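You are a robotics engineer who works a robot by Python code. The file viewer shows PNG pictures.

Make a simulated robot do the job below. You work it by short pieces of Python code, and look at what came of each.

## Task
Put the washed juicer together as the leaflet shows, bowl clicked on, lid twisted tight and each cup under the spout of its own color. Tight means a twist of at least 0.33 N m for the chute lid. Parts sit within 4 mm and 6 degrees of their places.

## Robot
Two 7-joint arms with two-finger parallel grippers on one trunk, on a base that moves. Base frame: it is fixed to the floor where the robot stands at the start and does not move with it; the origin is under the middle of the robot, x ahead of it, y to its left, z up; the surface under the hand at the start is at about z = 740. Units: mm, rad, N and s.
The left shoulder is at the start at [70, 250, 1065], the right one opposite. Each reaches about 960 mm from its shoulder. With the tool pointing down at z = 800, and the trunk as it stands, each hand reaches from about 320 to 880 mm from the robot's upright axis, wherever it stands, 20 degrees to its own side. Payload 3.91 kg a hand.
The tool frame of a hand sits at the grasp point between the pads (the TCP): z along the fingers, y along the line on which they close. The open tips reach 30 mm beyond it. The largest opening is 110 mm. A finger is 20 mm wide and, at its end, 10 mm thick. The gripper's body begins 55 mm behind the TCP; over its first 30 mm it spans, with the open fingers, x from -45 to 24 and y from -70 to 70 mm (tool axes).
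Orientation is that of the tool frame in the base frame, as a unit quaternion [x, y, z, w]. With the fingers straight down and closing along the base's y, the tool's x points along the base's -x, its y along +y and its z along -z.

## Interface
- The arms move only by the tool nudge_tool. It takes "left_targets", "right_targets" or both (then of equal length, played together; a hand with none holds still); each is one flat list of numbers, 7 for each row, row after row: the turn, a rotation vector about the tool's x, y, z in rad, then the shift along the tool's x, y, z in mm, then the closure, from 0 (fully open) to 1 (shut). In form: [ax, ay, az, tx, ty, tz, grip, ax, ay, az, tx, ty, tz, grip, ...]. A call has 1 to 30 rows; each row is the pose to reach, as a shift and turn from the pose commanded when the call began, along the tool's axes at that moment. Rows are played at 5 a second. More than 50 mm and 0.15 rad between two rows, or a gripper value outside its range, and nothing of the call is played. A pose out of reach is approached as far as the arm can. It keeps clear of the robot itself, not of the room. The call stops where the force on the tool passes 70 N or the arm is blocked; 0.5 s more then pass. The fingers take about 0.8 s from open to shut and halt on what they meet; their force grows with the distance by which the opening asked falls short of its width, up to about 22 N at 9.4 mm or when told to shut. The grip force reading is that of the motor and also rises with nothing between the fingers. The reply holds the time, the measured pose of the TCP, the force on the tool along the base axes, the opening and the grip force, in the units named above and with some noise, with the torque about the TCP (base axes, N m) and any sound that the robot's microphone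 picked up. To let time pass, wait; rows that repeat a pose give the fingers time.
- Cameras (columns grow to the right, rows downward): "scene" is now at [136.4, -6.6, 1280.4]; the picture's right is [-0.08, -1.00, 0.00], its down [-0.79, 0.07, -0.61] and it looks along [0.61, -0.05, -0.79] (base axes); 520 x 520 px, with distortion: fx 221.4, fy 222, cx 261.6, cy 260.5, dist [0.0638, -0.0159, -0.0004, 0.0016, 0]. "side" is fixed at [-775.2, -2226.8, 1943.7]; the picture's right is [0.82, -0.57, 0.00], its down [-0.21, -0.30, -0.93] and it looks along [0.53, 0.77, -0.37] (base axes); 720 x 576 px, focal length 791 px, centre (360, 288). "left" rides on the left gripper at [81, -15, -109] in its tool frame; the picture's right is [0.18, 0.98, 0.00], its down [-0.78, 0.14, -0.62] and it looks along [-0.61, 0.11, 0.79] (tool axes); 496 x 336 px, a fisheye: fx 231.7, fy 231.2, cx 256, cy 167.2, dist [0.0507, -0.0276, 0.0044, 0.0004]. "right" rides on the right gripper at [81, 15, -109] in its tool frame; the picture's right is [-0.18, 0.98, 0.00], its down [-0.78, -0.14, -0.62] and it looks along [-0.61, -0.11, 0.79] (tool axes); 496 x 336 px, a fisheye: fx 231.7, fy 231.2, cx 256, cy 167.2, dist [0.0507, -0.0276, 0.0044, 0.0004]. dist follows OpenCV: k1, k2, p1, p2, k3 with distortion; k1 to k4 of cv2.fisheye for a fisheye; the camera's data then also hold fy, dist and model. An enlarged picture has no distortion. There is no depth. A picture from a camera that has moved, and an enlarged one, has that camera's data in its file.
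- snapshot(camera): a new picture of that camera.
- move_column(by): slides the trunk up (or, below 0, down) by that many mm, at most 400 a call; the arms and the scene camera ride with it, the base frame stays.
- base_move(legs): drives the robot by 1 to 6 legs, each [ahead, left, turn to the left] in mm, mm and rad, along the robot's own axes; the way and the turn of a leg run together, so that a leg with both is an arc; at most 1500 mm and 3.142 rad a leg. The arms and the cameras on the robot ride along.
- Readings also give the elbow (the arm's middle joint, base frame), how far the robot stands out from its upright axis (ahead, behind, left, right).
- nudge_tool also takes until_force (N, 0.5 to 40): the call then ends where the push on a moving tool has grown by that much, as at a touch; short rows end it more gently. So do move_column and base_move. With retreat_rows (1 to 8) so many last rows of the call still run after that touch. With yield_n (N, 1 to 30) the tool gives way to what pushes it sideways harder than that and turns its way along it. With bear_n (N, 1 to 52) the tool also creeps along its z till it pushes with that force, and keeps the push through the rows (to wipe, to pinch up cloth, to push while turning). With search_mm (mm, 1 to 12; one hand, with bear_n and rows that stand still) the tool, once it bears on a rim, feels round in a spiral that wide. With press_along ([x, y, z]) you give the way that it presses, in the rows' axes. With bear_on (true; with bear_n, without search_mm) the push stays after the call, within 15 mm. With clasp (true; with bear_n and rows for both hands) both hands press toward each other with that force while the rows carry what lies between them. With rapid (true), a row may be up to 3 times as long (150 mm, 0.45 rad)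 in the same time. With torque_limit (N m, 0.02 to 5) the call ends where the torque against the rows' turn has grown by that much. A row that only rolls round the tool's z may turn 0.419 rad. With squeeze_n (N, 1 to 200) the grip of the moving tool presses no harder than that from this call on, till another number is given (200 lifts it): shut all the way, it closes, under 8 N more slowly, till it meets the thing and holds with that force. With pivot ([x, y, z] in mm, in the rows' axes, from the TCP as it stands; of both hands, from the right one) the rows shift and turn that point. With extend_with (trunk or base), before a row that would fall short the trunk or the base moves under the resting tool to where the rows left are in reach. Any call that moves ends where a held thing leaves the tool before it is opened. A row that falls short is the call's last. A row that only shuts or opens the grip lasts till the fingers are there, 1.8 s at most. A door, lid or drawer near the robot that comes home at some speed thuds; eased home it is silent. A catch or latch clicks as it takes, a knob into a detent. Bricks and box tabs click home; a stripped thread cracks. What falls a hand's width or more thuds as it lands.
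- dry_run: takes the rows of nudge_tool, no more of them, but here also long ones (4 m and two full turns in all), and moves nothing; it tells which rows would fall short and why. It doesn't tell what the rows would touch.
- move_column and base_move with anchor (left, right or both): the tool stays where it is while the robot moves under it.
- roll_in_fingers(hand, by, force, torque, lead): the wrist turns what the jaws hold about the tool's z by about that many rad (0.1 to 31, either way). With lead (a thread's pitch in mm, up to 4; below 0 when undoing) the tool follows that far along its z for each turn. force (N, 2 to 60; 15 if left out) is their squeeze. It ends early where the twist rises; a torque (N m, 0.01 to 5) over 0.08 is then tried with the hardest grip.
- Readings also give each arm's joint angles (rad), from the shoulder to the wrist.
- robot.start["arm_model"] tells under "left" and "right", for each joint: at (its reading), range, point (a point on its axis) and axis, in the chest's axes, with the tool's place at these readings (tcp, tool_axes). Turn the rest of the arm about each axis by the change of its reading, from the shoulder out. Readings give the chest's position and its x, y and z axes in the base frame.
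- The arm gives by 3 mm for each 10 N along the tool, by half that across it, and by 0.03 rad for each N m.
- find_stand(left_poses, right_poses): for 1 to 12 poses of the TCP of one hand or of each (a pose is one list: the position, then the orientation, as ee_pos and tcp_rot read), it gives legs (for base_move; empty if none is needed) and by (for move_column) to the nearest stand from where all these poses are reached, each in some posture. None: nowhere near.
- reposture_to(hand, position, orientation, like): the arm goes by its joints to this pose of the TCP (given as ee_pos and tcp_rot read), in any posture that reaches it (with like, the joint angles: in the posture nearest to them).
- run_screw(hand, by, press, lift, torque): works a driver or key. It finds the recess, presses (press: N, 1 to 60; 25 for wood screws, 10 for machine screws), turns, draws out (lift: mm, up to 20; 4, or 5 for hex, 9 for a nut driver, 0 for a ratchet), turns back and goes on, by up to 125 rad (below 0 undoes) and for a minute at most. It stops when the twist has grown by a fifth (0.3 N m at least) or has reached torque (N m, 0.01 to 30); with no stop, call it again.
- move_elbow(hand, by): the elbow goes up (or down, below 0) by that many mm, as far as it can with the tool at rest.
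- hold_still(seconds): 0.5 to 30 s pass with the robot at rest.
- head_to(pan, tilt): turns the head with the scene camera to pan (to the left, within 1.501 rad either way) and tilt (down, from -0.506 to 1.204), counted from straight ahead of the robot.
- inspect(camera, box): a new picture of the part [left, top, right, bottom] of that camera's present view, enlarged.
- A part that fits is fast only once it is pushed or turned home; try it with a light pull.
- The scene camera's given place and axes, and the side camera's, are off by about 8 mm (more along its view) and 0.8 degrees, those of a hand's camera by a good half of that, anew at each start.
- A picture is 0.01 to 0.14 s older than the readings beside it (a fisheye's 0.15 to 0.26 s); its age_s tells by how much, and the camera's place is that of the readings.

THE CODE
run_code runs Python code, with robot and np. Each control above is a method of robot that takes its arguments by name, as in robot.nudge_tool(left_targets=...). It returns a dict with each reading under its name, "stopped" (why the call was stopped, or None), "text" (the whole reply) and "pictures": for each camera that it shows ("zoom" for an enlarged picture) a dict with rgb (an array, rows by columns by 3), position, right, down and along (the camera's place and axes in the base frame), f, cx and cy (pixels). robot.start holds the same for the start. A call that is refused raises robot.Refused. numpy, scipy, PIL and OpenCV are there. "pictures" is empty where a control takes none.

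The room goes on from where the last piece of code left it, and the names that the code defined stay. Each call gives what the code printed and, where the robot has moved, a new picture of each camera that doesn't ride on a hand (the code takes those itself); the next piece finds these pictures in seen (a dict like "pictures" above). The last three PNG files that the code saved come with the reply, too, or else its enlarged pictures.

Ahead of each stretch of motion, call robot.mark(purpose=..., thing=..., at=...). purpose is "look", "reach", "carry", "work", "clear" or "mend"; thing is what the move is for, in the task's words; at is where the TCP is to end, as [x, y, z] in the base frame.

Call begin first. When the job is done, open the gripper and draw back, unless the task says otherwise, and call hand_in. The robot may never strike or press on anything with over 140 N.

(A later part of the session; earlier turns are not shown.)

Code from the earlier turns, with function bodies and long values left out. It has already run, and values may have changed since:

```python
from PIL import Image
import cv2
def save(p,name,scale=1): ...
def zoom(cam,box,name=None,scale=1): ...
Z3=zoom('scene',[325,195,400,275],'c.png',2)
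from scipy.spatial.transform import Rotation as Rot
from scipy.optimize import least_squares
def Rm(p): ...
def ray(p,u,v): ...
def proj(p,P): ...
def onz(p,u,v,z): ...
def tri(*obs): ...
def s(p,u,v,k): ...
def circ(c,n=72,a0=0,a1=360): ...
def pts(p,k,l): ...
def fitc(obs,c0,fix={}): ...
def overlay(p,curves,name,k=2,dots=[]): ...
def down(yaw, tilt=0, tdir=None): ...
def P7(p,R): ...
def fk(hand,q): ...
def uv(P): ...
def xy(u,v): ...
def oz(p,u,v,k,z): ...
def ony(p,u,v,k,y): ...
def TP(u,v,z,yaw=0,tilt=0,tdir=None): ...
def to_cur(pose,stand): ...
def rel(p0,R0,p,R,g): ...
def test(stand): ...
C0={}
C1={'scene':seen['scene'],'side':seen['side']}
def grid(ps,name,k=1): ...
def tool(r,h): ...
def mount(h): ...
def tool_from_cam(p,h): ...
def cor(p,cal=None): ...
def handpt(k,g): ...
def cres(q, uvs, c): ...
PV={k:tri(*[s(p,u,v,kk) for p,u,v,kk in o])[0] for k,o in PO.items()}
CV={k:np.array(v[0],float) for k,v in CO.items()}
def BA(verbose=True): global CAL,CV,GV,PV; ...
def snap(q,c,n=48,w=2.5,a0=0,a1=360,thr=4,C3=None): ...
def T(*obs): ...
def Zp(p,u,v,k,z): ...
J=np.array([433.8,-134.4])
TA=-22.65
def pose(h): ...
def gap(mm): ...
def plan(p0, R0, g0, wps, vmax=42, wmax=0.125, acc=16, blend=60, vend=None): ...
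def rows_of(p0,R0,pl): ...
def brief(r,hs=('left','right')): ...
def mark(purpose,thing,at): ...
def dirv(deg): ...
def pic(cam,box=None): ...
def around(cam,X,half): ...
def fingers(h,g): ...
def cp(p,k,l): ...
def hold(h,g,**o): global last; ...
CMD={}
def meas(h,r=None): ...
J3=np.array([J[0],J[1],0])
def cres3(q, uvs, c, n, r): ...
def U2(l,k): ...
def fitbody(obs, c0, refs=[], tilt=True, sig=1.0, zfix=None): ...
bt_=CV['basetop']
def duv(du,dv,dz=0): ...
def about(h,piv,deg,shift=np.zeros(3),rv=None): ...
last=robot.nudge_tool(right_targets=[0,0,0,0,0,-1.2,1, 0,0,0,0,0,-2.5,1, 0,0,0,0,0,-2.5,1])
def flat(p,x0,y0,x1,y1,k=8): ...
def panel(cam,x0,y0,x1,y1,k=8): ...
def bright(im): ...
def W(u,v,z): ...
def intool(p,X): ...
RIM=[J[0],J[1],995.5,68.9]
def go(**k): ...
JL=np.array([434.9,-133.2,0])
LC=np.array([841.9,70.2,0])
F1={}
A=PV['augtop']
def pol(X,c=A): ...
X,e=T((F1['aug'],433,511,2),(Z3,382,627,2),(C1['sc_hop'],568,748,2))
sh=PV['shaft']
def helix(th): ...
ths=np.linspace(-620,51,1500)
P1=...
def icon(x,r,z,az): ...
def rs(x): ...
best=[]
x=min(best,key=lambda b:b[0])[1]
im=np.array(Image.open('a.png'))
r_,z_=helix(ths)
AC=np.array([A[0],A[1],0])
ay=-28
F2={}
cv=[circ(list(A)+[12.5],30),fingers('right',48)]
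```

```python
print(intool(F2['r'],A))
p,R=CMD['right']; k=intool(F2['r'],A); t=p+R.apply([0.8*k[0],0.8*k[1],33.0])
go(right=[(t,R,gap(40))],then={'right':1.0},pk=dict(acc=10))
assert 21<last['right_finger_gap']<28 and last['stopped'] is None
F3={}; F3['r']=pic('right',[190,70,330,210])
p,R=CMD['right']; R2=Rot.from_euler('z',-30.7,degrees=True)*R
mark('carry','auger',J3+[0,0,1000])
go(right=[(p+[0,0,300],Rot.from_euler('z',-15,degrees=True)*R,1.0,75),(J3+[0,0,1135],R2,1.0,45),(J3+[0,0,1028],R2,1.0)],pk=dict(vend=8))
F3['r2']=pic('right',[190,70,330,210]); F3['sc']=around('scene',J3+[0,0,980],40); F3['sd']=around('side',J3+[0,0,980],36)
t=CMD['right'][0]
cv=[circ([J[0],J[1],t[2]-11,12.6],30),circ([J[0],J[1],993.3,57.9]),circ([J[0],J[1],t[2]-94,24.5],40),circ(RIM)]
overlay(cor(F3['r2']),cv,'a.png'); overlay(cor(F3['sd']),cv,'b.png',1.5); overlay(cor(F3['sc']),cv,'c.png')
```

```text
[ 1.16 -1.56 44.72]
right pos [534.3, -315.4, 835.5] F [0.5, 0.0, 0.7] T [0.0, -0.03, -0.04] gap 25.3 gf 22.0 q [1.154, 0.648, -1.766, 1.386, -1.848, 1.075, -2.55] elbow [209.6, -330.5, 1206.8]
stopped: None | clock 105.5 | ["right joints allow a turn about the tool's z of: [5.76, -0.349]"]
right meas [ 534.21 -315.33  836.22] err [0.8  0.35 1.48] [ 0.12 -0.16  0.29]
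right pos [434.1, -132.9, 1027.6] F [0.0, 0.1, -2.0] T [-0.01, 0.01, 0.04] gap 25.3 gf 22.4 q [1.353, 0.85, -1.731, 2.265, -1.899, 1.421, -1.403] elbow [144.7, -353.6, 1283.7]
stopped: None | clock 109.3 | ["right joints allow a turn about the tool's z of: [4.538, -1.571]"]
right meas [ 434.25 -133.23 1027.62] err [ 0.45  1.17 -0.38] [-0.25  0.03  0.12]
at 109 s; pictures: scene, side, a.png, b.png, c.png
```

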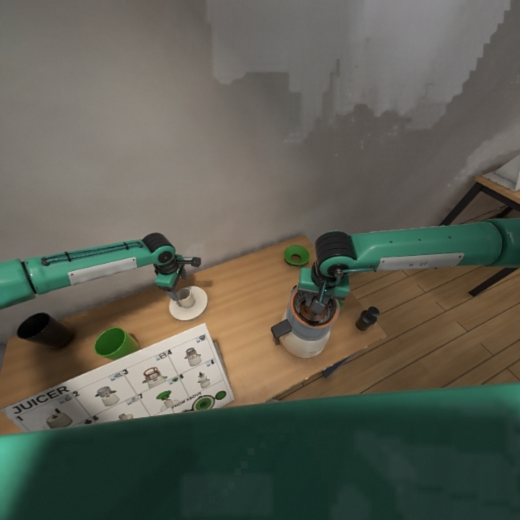

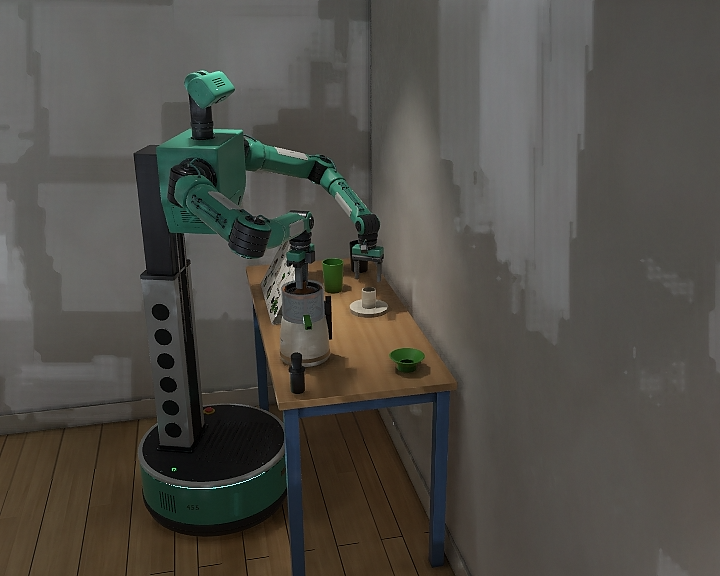

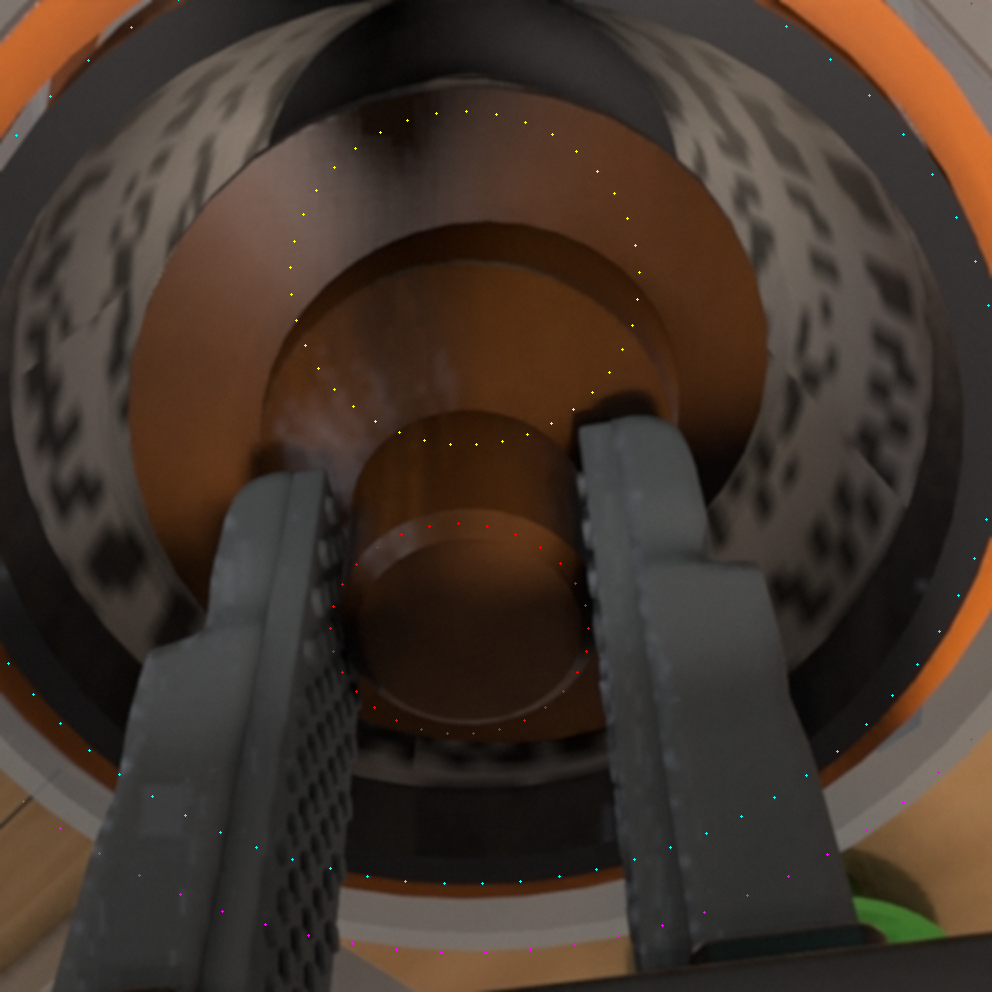

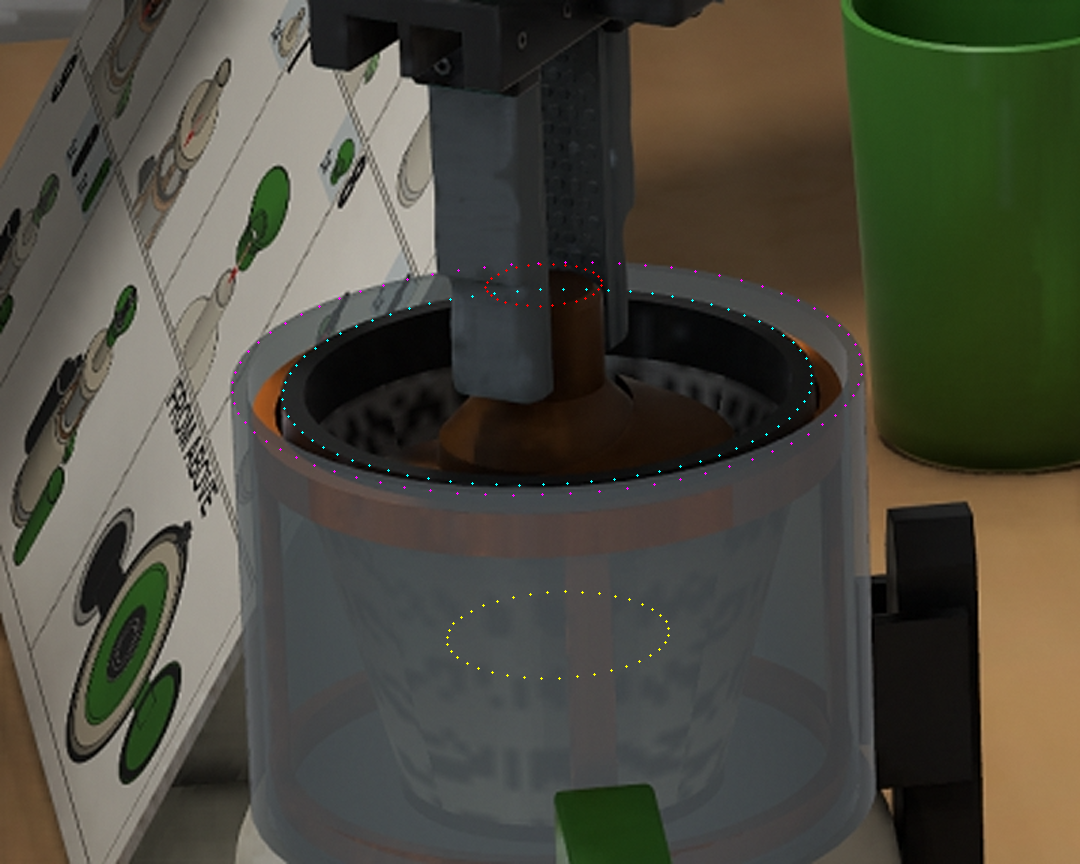

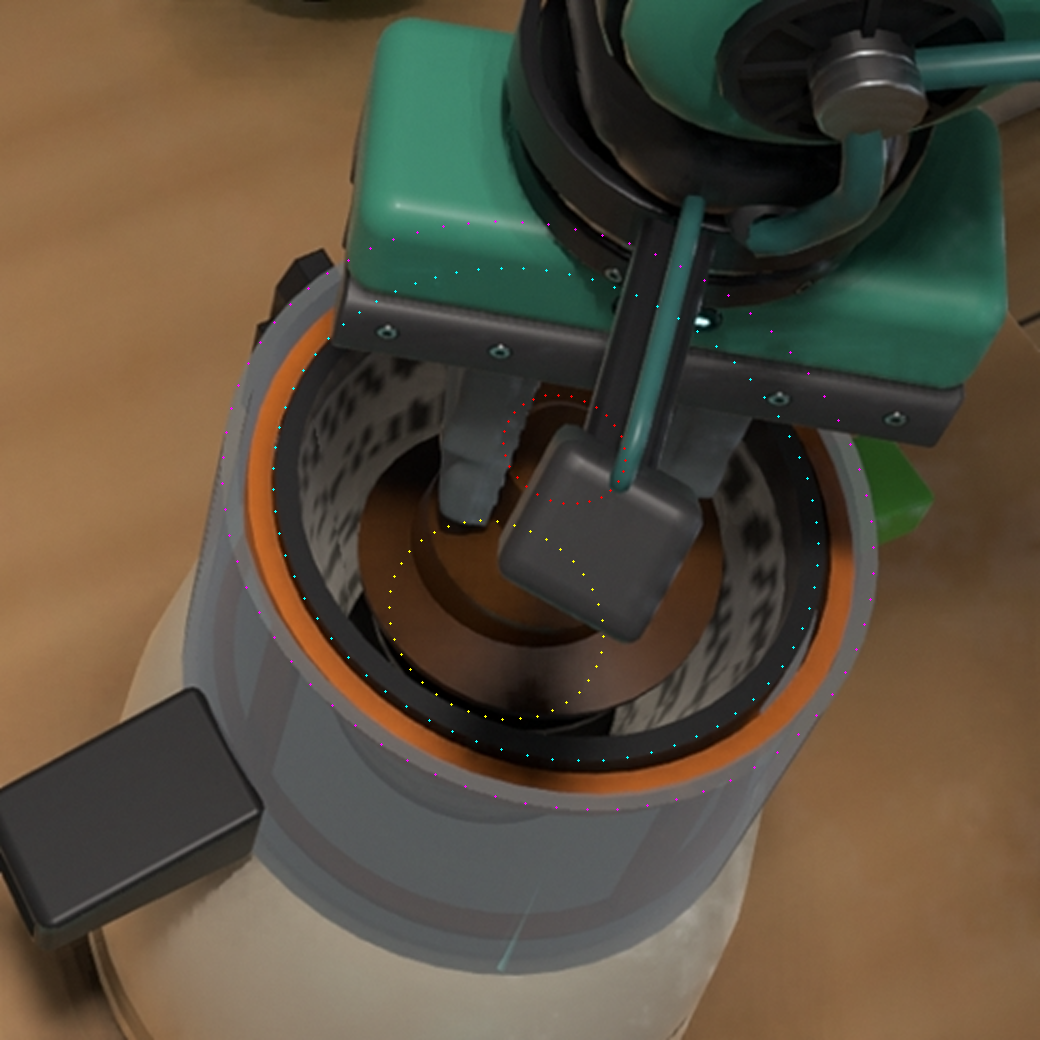

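```python
q=cor(F2['r'])
k1,e=fitc(cp(F2['r'],2,[(342,450),(567,445),(455,350),(455,548)]),list(A)+[12.7],{2:821.8}); print('knob',k1,e)
k2,e=fitc(cp(F2['r'],2,[(455,279),(380,310),(530,308)]),[k1[0],k1[1],802,12.7],{0:k1[0],1:k1[1],3:k1[3]}); print('knob foot',k2,e)
k3,e=fitc(cp(F2['r'],2,[(455,153),(277,305),(640,305),(330,197),(590,200)]),[k1[0],k1[1],790,23],{0:k1[0],1:k1[1]}); print('cone foot',k3,e)
a,b=[np.asarray(F3[k]['rgb']).astype(np.uint8) for k in('r','r2')]
Image.fromarray(cv2.resize(np.hstack([a,b]),None,fx=1.4,fy=1.4)).save('a.png')
obs=[(F3['r2'],U2([(470,508),(470,725),(400,527),(545,531),(560,690),(385,693)],2),k1[2]-740.5,k1[3]),(F3['r2'],U2([(470,410),(400,433),(540,433)],2),k2[2]-740.5,k1[3]),(F3['r2'],U2([(470,262),(262,430),(678,420),(330,310),(620,315)],2),k3[2]-740.5,k3[3]),
 (F3['sd'],U2([(604,292),(570,268)],1.5),k1[2]-740.5,k1[3]),(F3['sd'],U2([(439,440),(520,473)],1.5),k3[2]-740.5,k3[3]),(F3['sc'],U2([(565,404)],2),k1[2]-740.5,k1[3]),(F3['sc'],U2([(426,515),(550,631),(465,595)],2),k3[2]-740.5,k3[3])]
refs=[(F3['r2'],U2([(470,950),(880,820),(60,820)],2),RIM),(F3['r2'],U2([(470,882),(985,290),(830,57),(90,58)],2),[J[0],J[1],993.3,57.9]),(F3['sd'],U2([(232,390),(863,365),(540,495)],1.5),RIM),(F3['sc'],U2([(224,480),(610,811),(877,560),(400,758)],2),RIM)]
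x=fitbody(obs,[J[0],J[1],933],refs)
x=fitbody(obs,[J[0],J[1],933],refs,tilt=False)
print(np.degrees(pose('right')[1].apply([0,0,-1])),np.degrees(tool_from_cam(F3['r'],'right')[1]@[0,0,-1]))
```

```text
knob [ 535.   -315.71  821.8    12.98] 0.07
knob foot [ 535.   -315.71  802.07   12.98] 0.0
cone foot [ 535.   -315.71  789.25   24.27] 0.24
centre [ 434.59 -134.68  933.64] uv [0.84 0.05] lean deg x,y [-0.41  0.16] cam shifts [-0.79  0.2   0.89 -0.02  0.09  0.01  0.96 -0.1   0.22] rms 1.02
centre [ 434.12 -134.47  933.58] uv [0.32 0.06] lean deg x,y [-0.  0.] cam shifts [-0.85  0.24  0.95  0.    0.06  0.01  0.94 -0.09  0.2 ] rms 1.04
[-0.05  0.23 57.3 ] [-0.15 -0.14 57.3 ]
at 109 s; pictures: a.png
```

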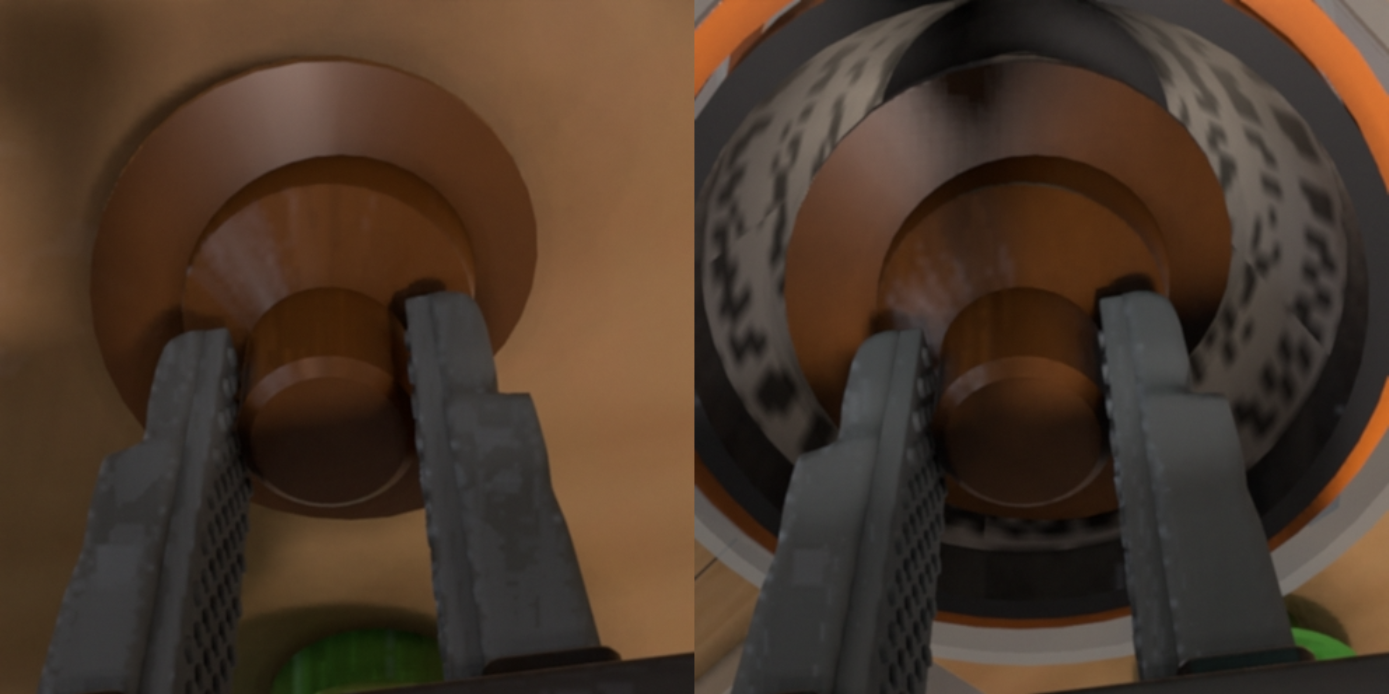

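```python
p,R=CMD['right']; z0=p[2]; p1=p+duv(-0.4,0,-2)
mark('carry','auger',p1+[0,0,-26])
go(right=[(p1,R,1.0,0),(p1+[0,0,-32],R,1.0)],opts=dict(until_force=4),pk=dict(vmax=4,acc=2,vend=2),gain=0)
print('went down',z0-CMD['right'][0][2])
F4={}
F4['r']=pic('right',[190,70,330,210]); F4['sd']=around('side',J3+[0,0,960],36)
save(F4['r'],'a.png',2); overlay(cor(F4['sd']),[circ([J[0],J[1],988,12.6],30),circ(RIM)],'b.png',1.5)
```

```text
right pos [433.9, -134.0, 999.4] F [2.1, 0.8, -0.6] T [0.05, -0.09, -0.01] gap 25.3 gf 21.4 q [1.312, 0.848, -1.766, 2.238, -1.962, 1.37, -1.408] elbow [143.6, -351.6, 1268.4]
stopped: stopped in row 9 (right hand): the force on the tool changed by as much as was asked; the commanded pose now lies on the row's line, as far along as the tool got | clock 111.7 | ["right joints allow a turn about the tool's z of: [4.712, -1.571]", "stopped in row 9 (right hand): the force on the tool changed by as much as was asked; the commanded pose now lies on the row's line, as far along as the tool got"]
right meas [ 433.69 -133.43 1000.8 ] err [0.11 0.41 6.93] [ 0.11 -0.52  0.09]
went down 27.065824418720695
at 112 s; pictures: scene, side, a.png, b.png
```

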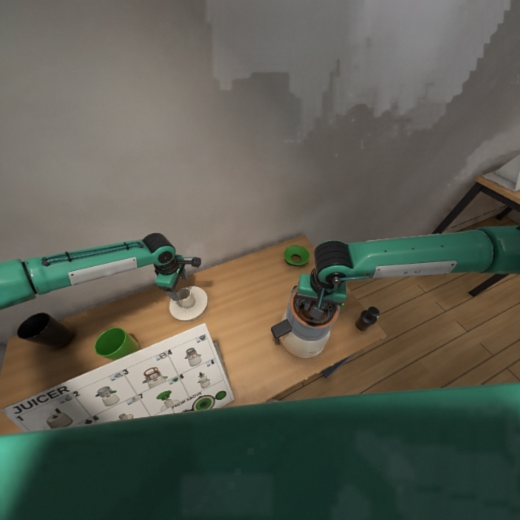

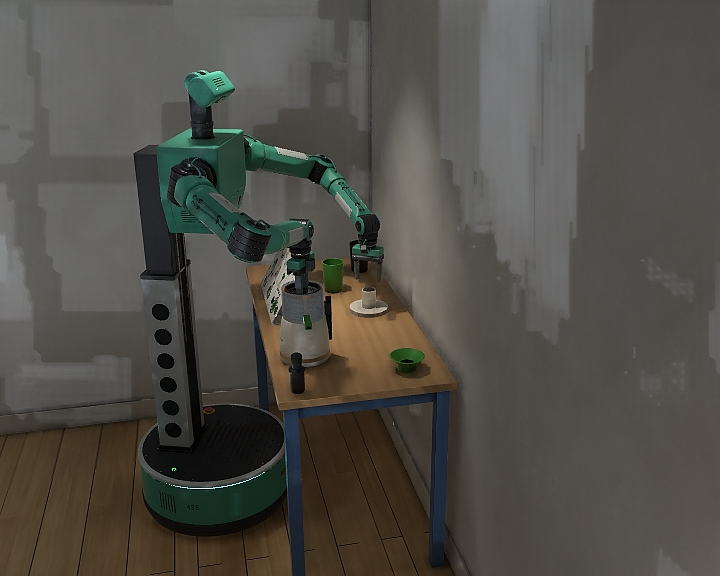

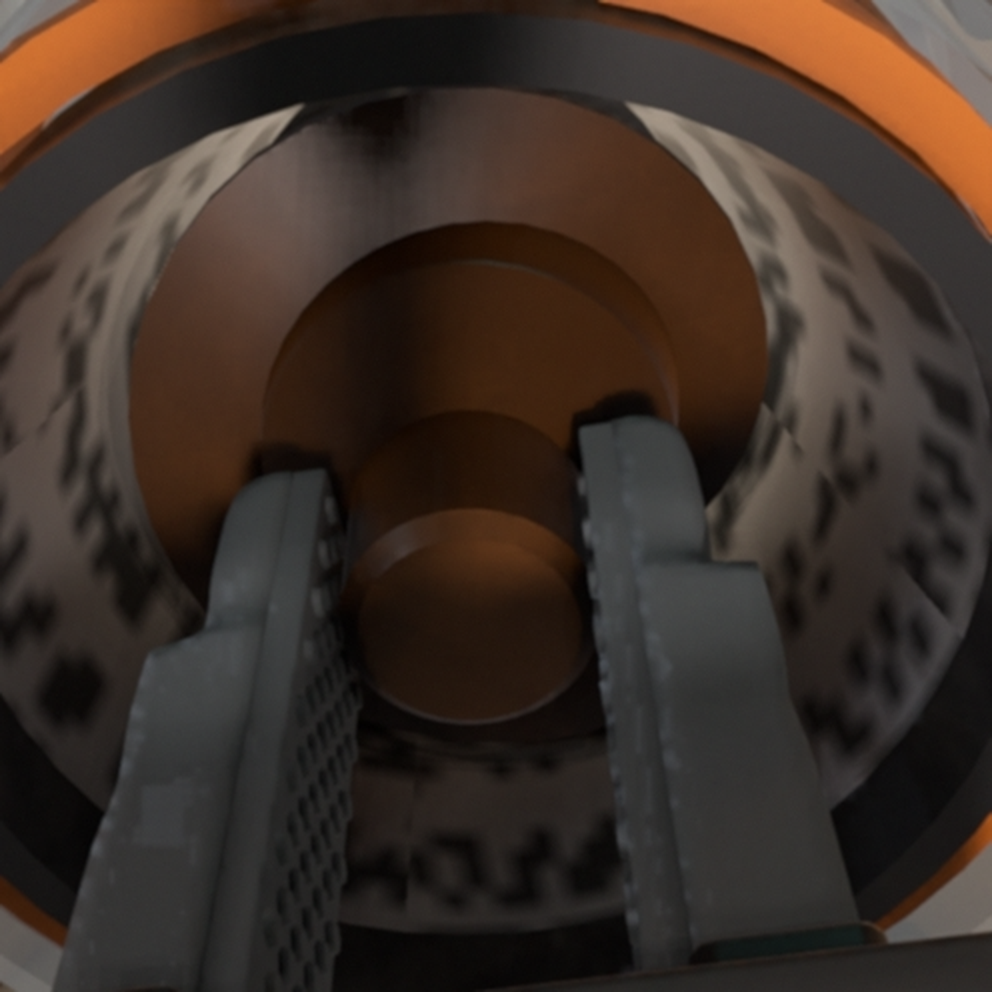

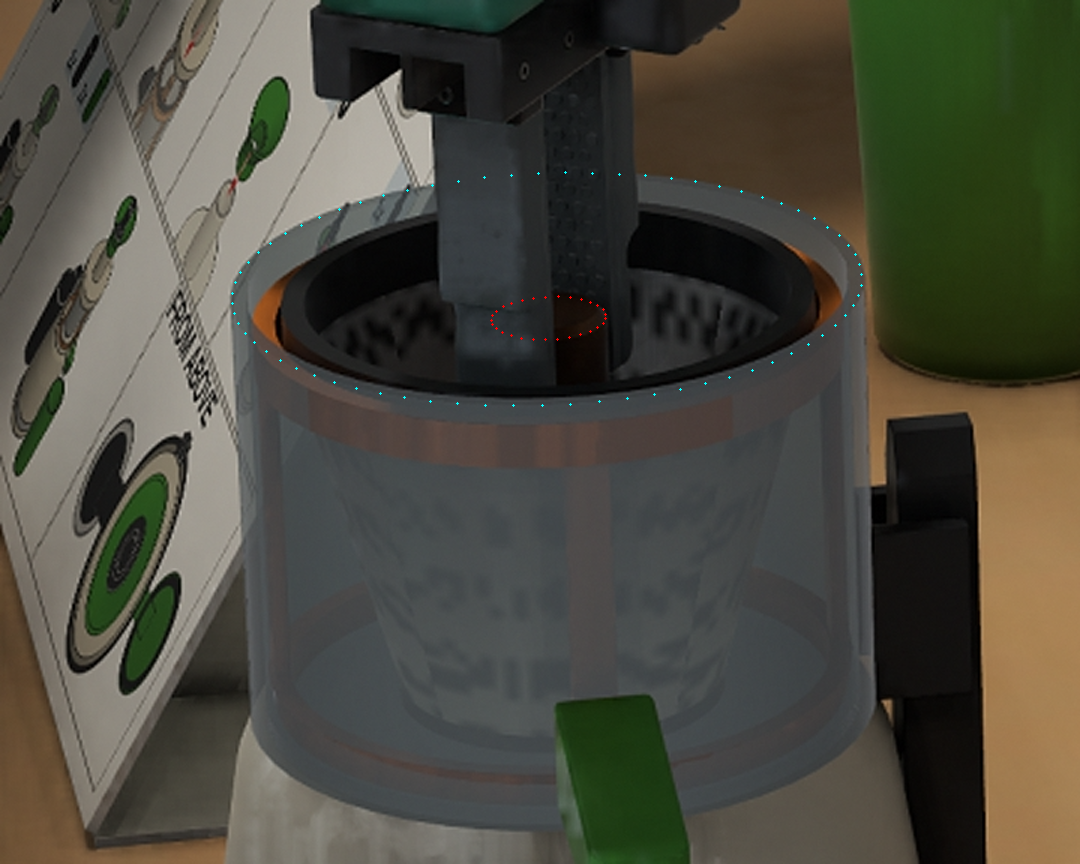

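```python
p,R=CMD['right']; park=W(200,-230,1090)
mark('clear','auger',park)
go(right=[(p+[0,0,85],R,gap(42),40),(park,down(-50),gap(10))],first={'right':gap(42)})
G1={}
G1['sc']=around('scene',J3+[0,0,960],45); G1['l']=pic('left',[130,20,380,200]); G1['sd']=around('side',LC+[0,0,800],30)
overlay(cor(G1['sc']),[circ([J[0],J[1],987,12.9],30),circ(RIM)],'a.png')
cv=[circ(CV['liddisc']),circ(CV['tubein'],40),fingers('left',77)]
overlay(cor(G1['l']),cv,'b.png'); overlay(cor(G1['sd']),cv+[circ([LC[0],LC[1],740.5,73.9])],'c.png',1.5)
```

```text
right pos [528.3, -427.0, 1090.8] F [0.0, 0.6, -0.2] T [-0.03, 0.02, -0.01] gap 10.2 gf 0.1 q [1.482, 0.81, -1.6, 1.422, -1.623, 1.473, -2.384] elbow [165.4, -355.9, 1323.8]
stopped: None | clock 115.4 | ["right joints allow a turn about the tool's z of: [5.411, -0.524]"]
right meas [ 528.19 -426.06 1091.61] err [-1.61 -2.38  1.61] [-0.03  0.5  -0.24]
at 115 s; pictures: scene, side, a.png, b.png, c.png
```

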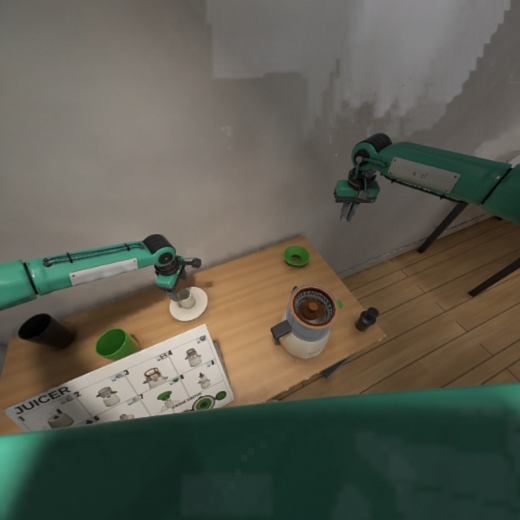

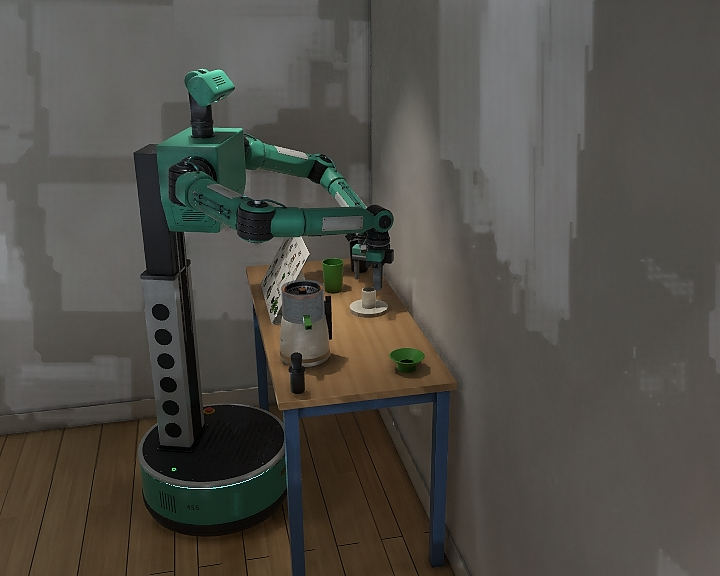

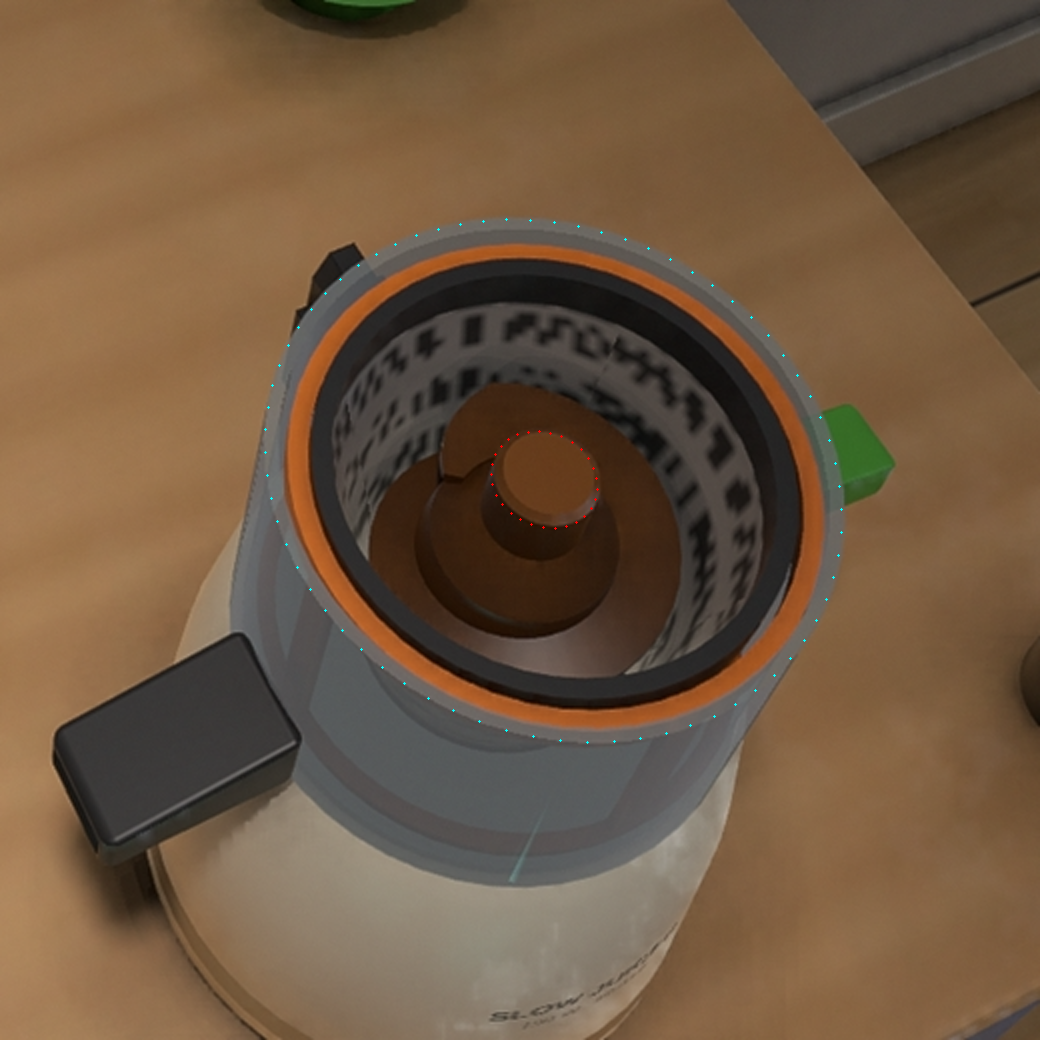

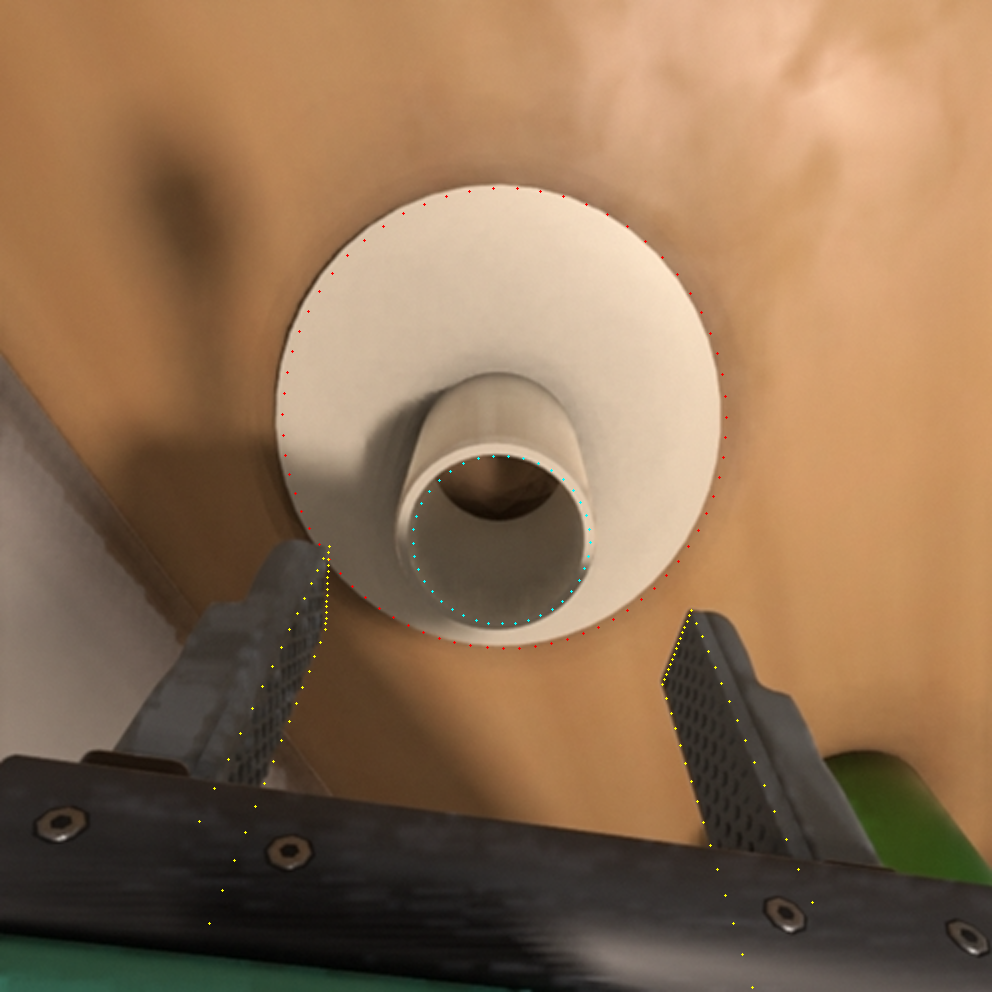

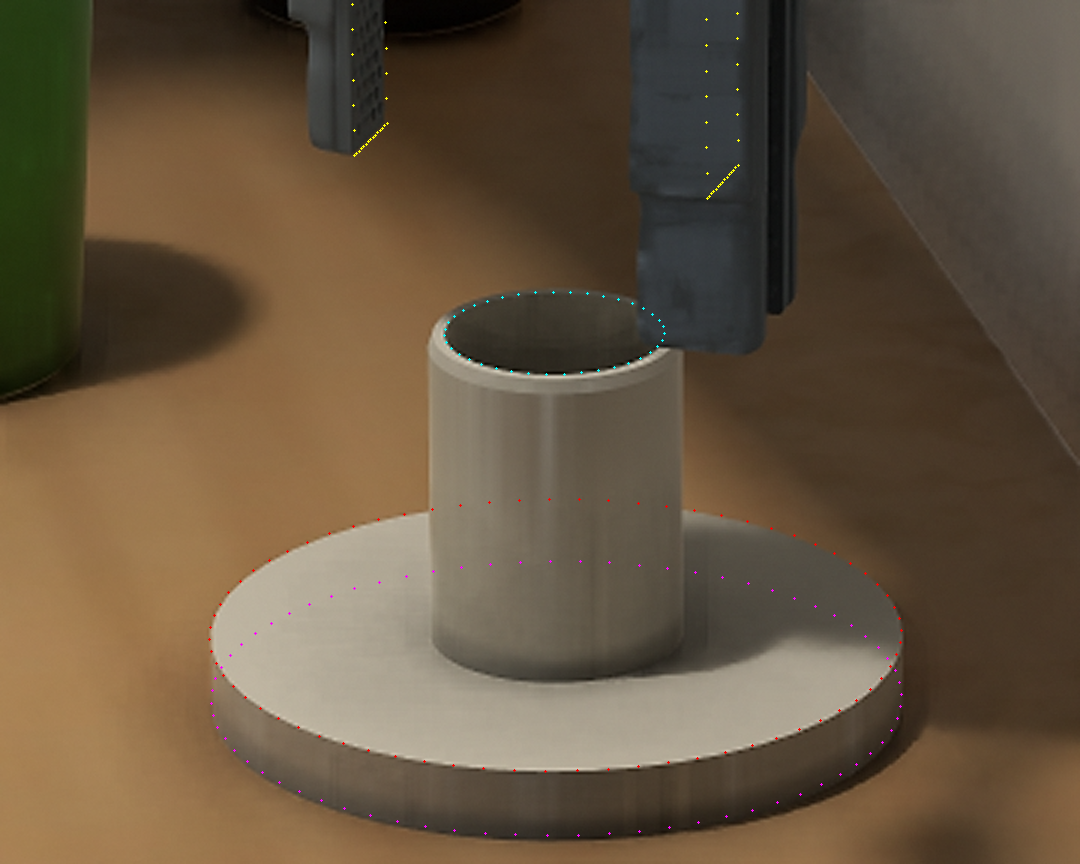

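```python
q=cor(G1['l']); c,e=fitc([(q,u,v) for u,v in snap(q,CV['liddisc']+[1,-1,0,0],w=4,a0=150,a1=320)],CV['liddisc'],{2:755.25}); k=intool(G1['l'],c); print(c,e,k)
p,R=CMD['left']; t=p+R.apply([0.6*k[0],0.6*k[1],0]); t[2]=795
mark('reach','chute lid',t)
go(left=[(t,R,gap(70))],then={'left':1.0},pk=dict(acc=12))
assert 48<last['left_finger_gap']<57 and last['stopped'] is None
p,R=CMD['left']
mark('carry','chute lid',J3+[0,0,1056])
go(left=[(p+[0,0,130],R,1.0,70),(W(190,220,1095),R,1.0,80),(JL+[0,0,1090],R,1.0,20),(JL+[0,0,1057],R,1.0)],pk=dict(vend=8))
G2={}
G2['l']=pic('left',[110,10,400,230]); G2['sd']=around('side',J3+[0,0,1000],40); G2['sc']=around('scene',J3+[0,0,1000],48)
t=CMD['left'][0]
cv=[circ([J[0],J[1],t[2]-39.8,73.9]),circ([J[0],J[1],t[2]-54.5,73.9]),circ(RIM)]
overlay(cor(G2['l']),cv,'a.png'); overlay(cor(G2['sd']),cv,'b.png',1.5); overlay(cor(G2['sc']),cv,'c.png')
```

```text
[842.72  68.29 755.25  73.92] 0.06 [  0.69  -3.23 137.91]
left pos [843.8, 69.0, 795.8] F [0.3, 0.5, 0.6] T [-0.08, -0.08, 0.03] gap 53.0 gf 21.8 q [1.031, 0.649, -1.707, 1.384, 1.18, -1.054, 2.22] elbow [829.7, 388.4, 1177.8]
stopped: None | clock 117.8 | ["left joints allow a turn about the tool's z of: [5.236, -0.873]"]
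left meas [843.7   69.32 795.81] err [1.1  0.61 0.81] [ 0.02 -0.18  0.03]
left pos [435.0, -134.8, 1057.4] F [-0.1, 0.8, -1.0] T [-0.06, 0.04, 0.01] gap 53.0 gf 21.6 q [1.082, -0.115, -1.396, 1.651, 1.084, -1.822, 3.009] elbow [685.8, 129.0, 1168.6]
stopped: None | clock 122.9 | ["left joints allow a turn about the tool's z of: [6.109, 0.0]"]
left meas [ 435.57 -134.07 1056.76] err [ 0.67 -0.87 -0.24] [ 0.07 -0.1   0.02]
at 123 s; pictures: scene, side, a.png, b.png, c.png
```

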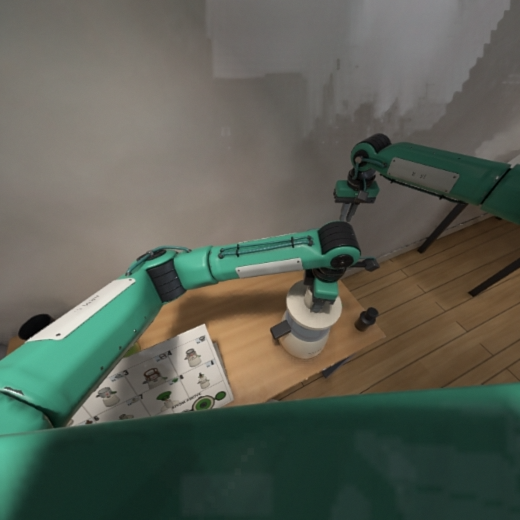

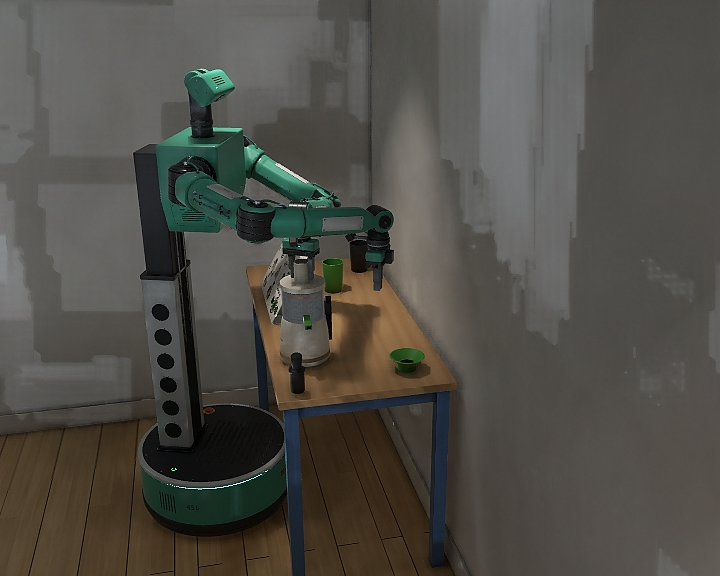

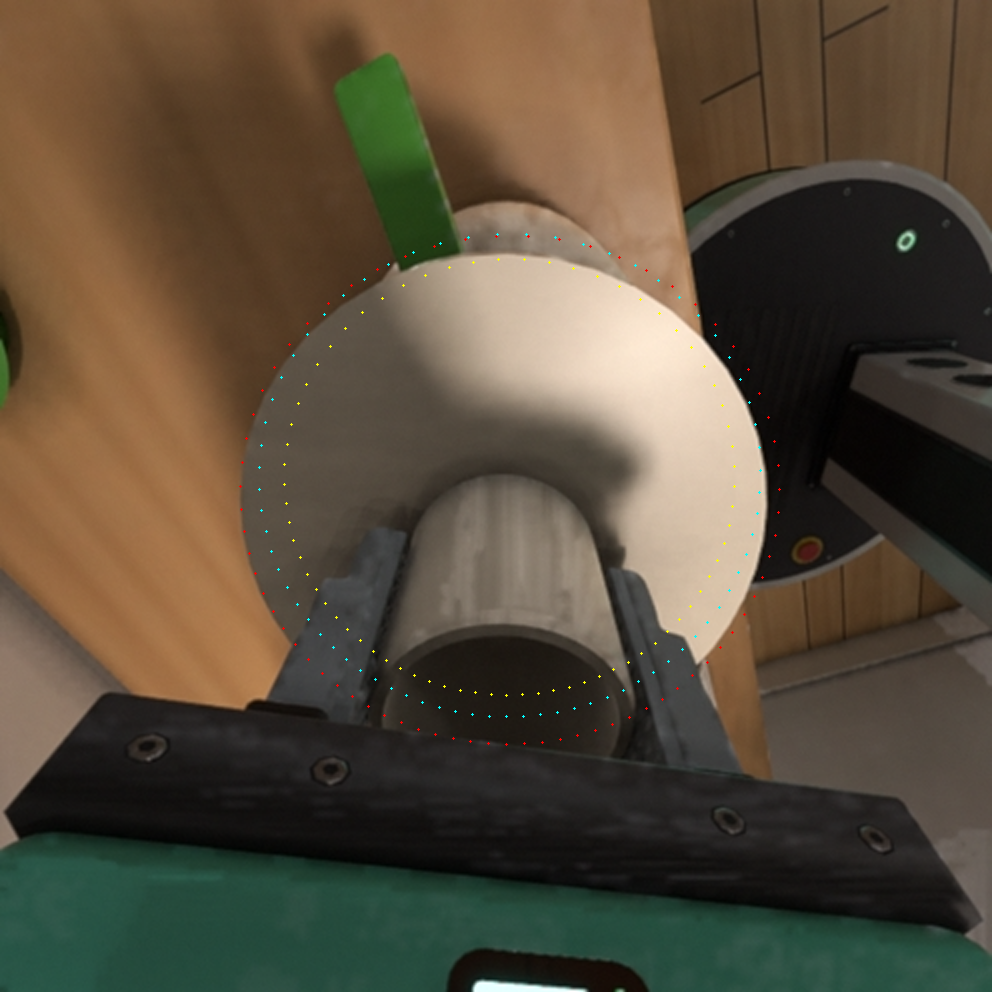

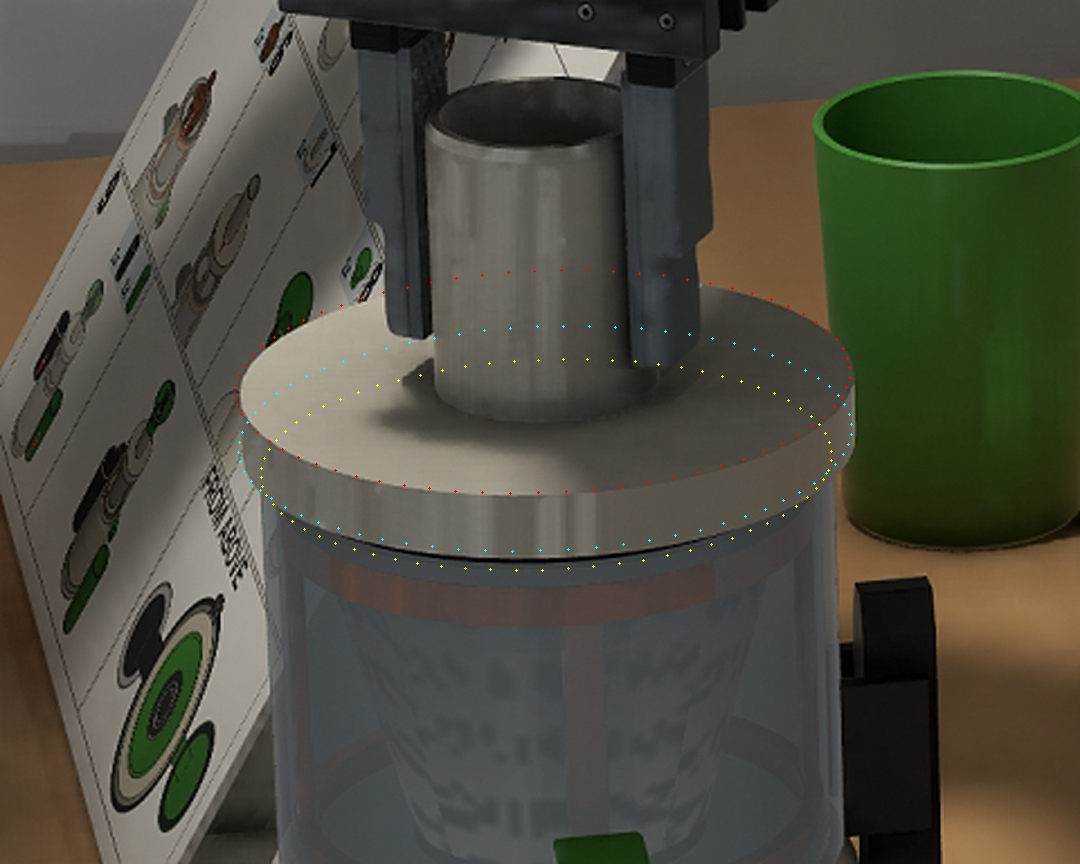

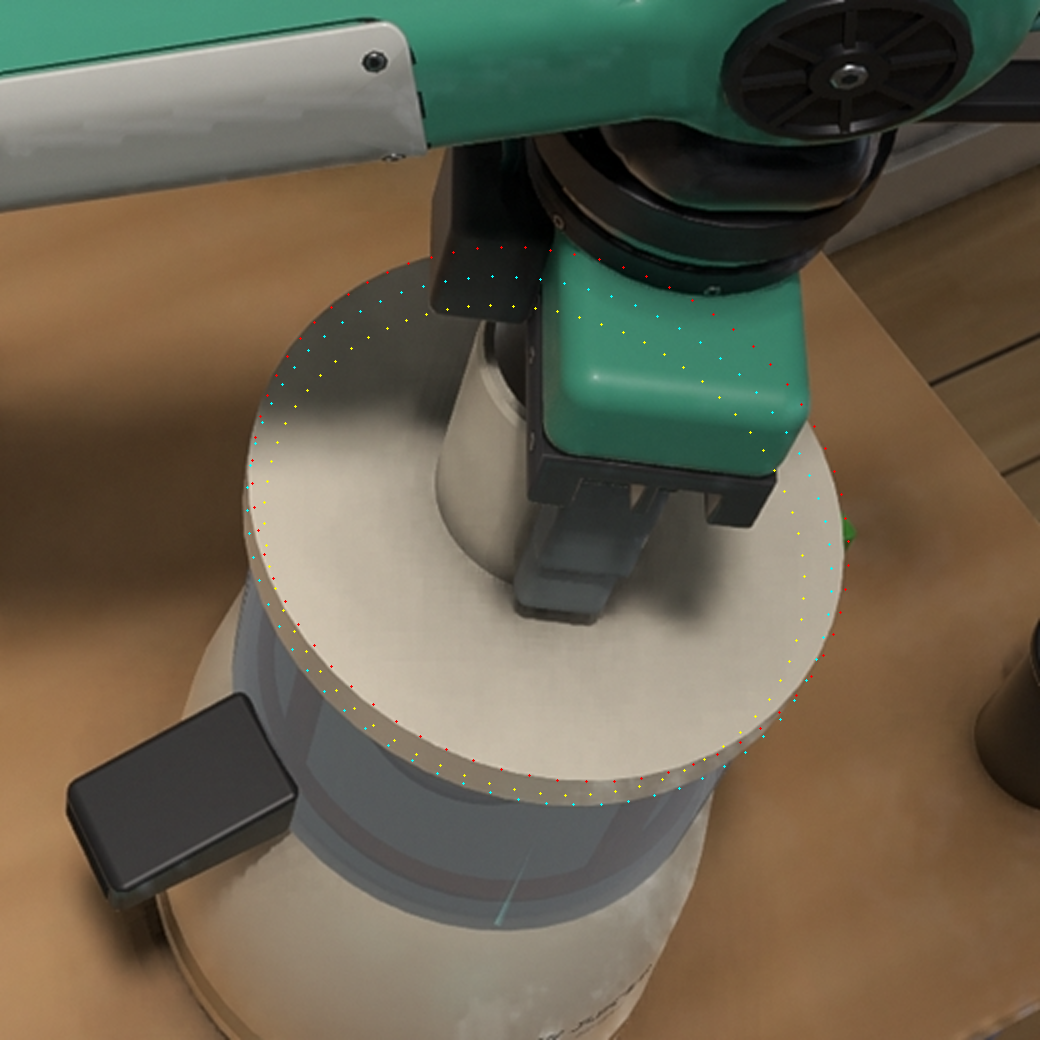

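```python
obs=[(G2['sc'],U2([(248,475),(845,560),(590,780),(420,738),(330,309)],2),14.7,73.9),(G2['sc'],U2([(580,806),(420,765)],2),0,73.9),
 (G2['sd'],U2([(240,392),(854,372),(530,494),(330,307),(770,297)],1.5),14.7,73.9),(G2['sd'],U2([(530,558)],1.5),0,73.9),(G2['sd'],U2([(540,76),(530,143),(436,112)],1.5),83.6,23.6),
 (G2['l'],U2([(240,495),(768,500),(505,254),(320,322),(690,326)],2),14.7,73.9)]
refs=[(G2['sc'],U2([(500,930),(350,880),(650,880)],2),bt_),(G2['sd'],U2([(261,500),(836,490)],1.5),[J[0],J[1],985,68.9])][:1]
x=fitbody(obs,[J[0],J[1],1002],refs)
d=-np.r_[x[:2]-J,0]; assert np.linalg.norm(d)<3
p,R=CMD['left']; z0=p[2]; p1=p+d+[0,0,-2]
mark('carry','chute lid',p1+[0,0,-12])
go(left=[(p1,R,1.0,0),(p1+[0,0,-20],R,1.0)],opts=dict(until_force=4),pk=dict(vmax=3,acc=1.5,vend=1.5),gain=0)
print('went down',z0-CMD['left'][0][2])
G3={}
G3['sd']=around('side',J3+[0,0,1000],40); G3['sc']=around('scene',J3+[0,0,1000],48)
t=CMD['left'][0]
cv=[circ([J[0],J[1],t[2]-40.3,73.9]),circ([J[0],J[1],t[2]-55.5,73.9]),circ(RIM)]
overlay(cor(G3['sd']),cv,'b.png',1.5); overlay(cor(G3['sc']),cv,'c.png')
```

```text
centre [ 435.36 -133.39 1001.79] uv [1.06 1.53] lean deg x,y [-0.09 -0.48] cam shifts [ 1.06  0.44 -0.07 -0.02  0.02 -0.14 -1.76 -0.22  0.29] rms 0.87
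left pos [434.3, -135.2, 1043.3] F [0.7, -1.5, -2.1] T [0.0, 0.0, 0.0] gap 53.0 gf 22.5 q [1.063, -0.113, -1.412, 1.641, 1.063, -1.803, 3.002] elbow [682.3, 128.3, 1162.4]
stopped: stopped in row 7 (left hand): the force on the tool changed by as much as was asked; the commanded pose now lies on the row's line, as far along as the tool got | clock 124.8 | ["left joints allow a turn about the tool's z of: [6.109, -0.175]", 'heard: pop', "stopped in row 7 (left hand): the force on the tool changed by as much as was asked; the commanded pose now lies on the row's line, as far along as the tool got"]
left meas [ 433.81 -134.47 1042.55] err [0.24 0.04 7.63] [0.1  0.01 0.01]
went down 14.365621043451256
at 125 s; pictures: scene, side, b.png, c.png
```

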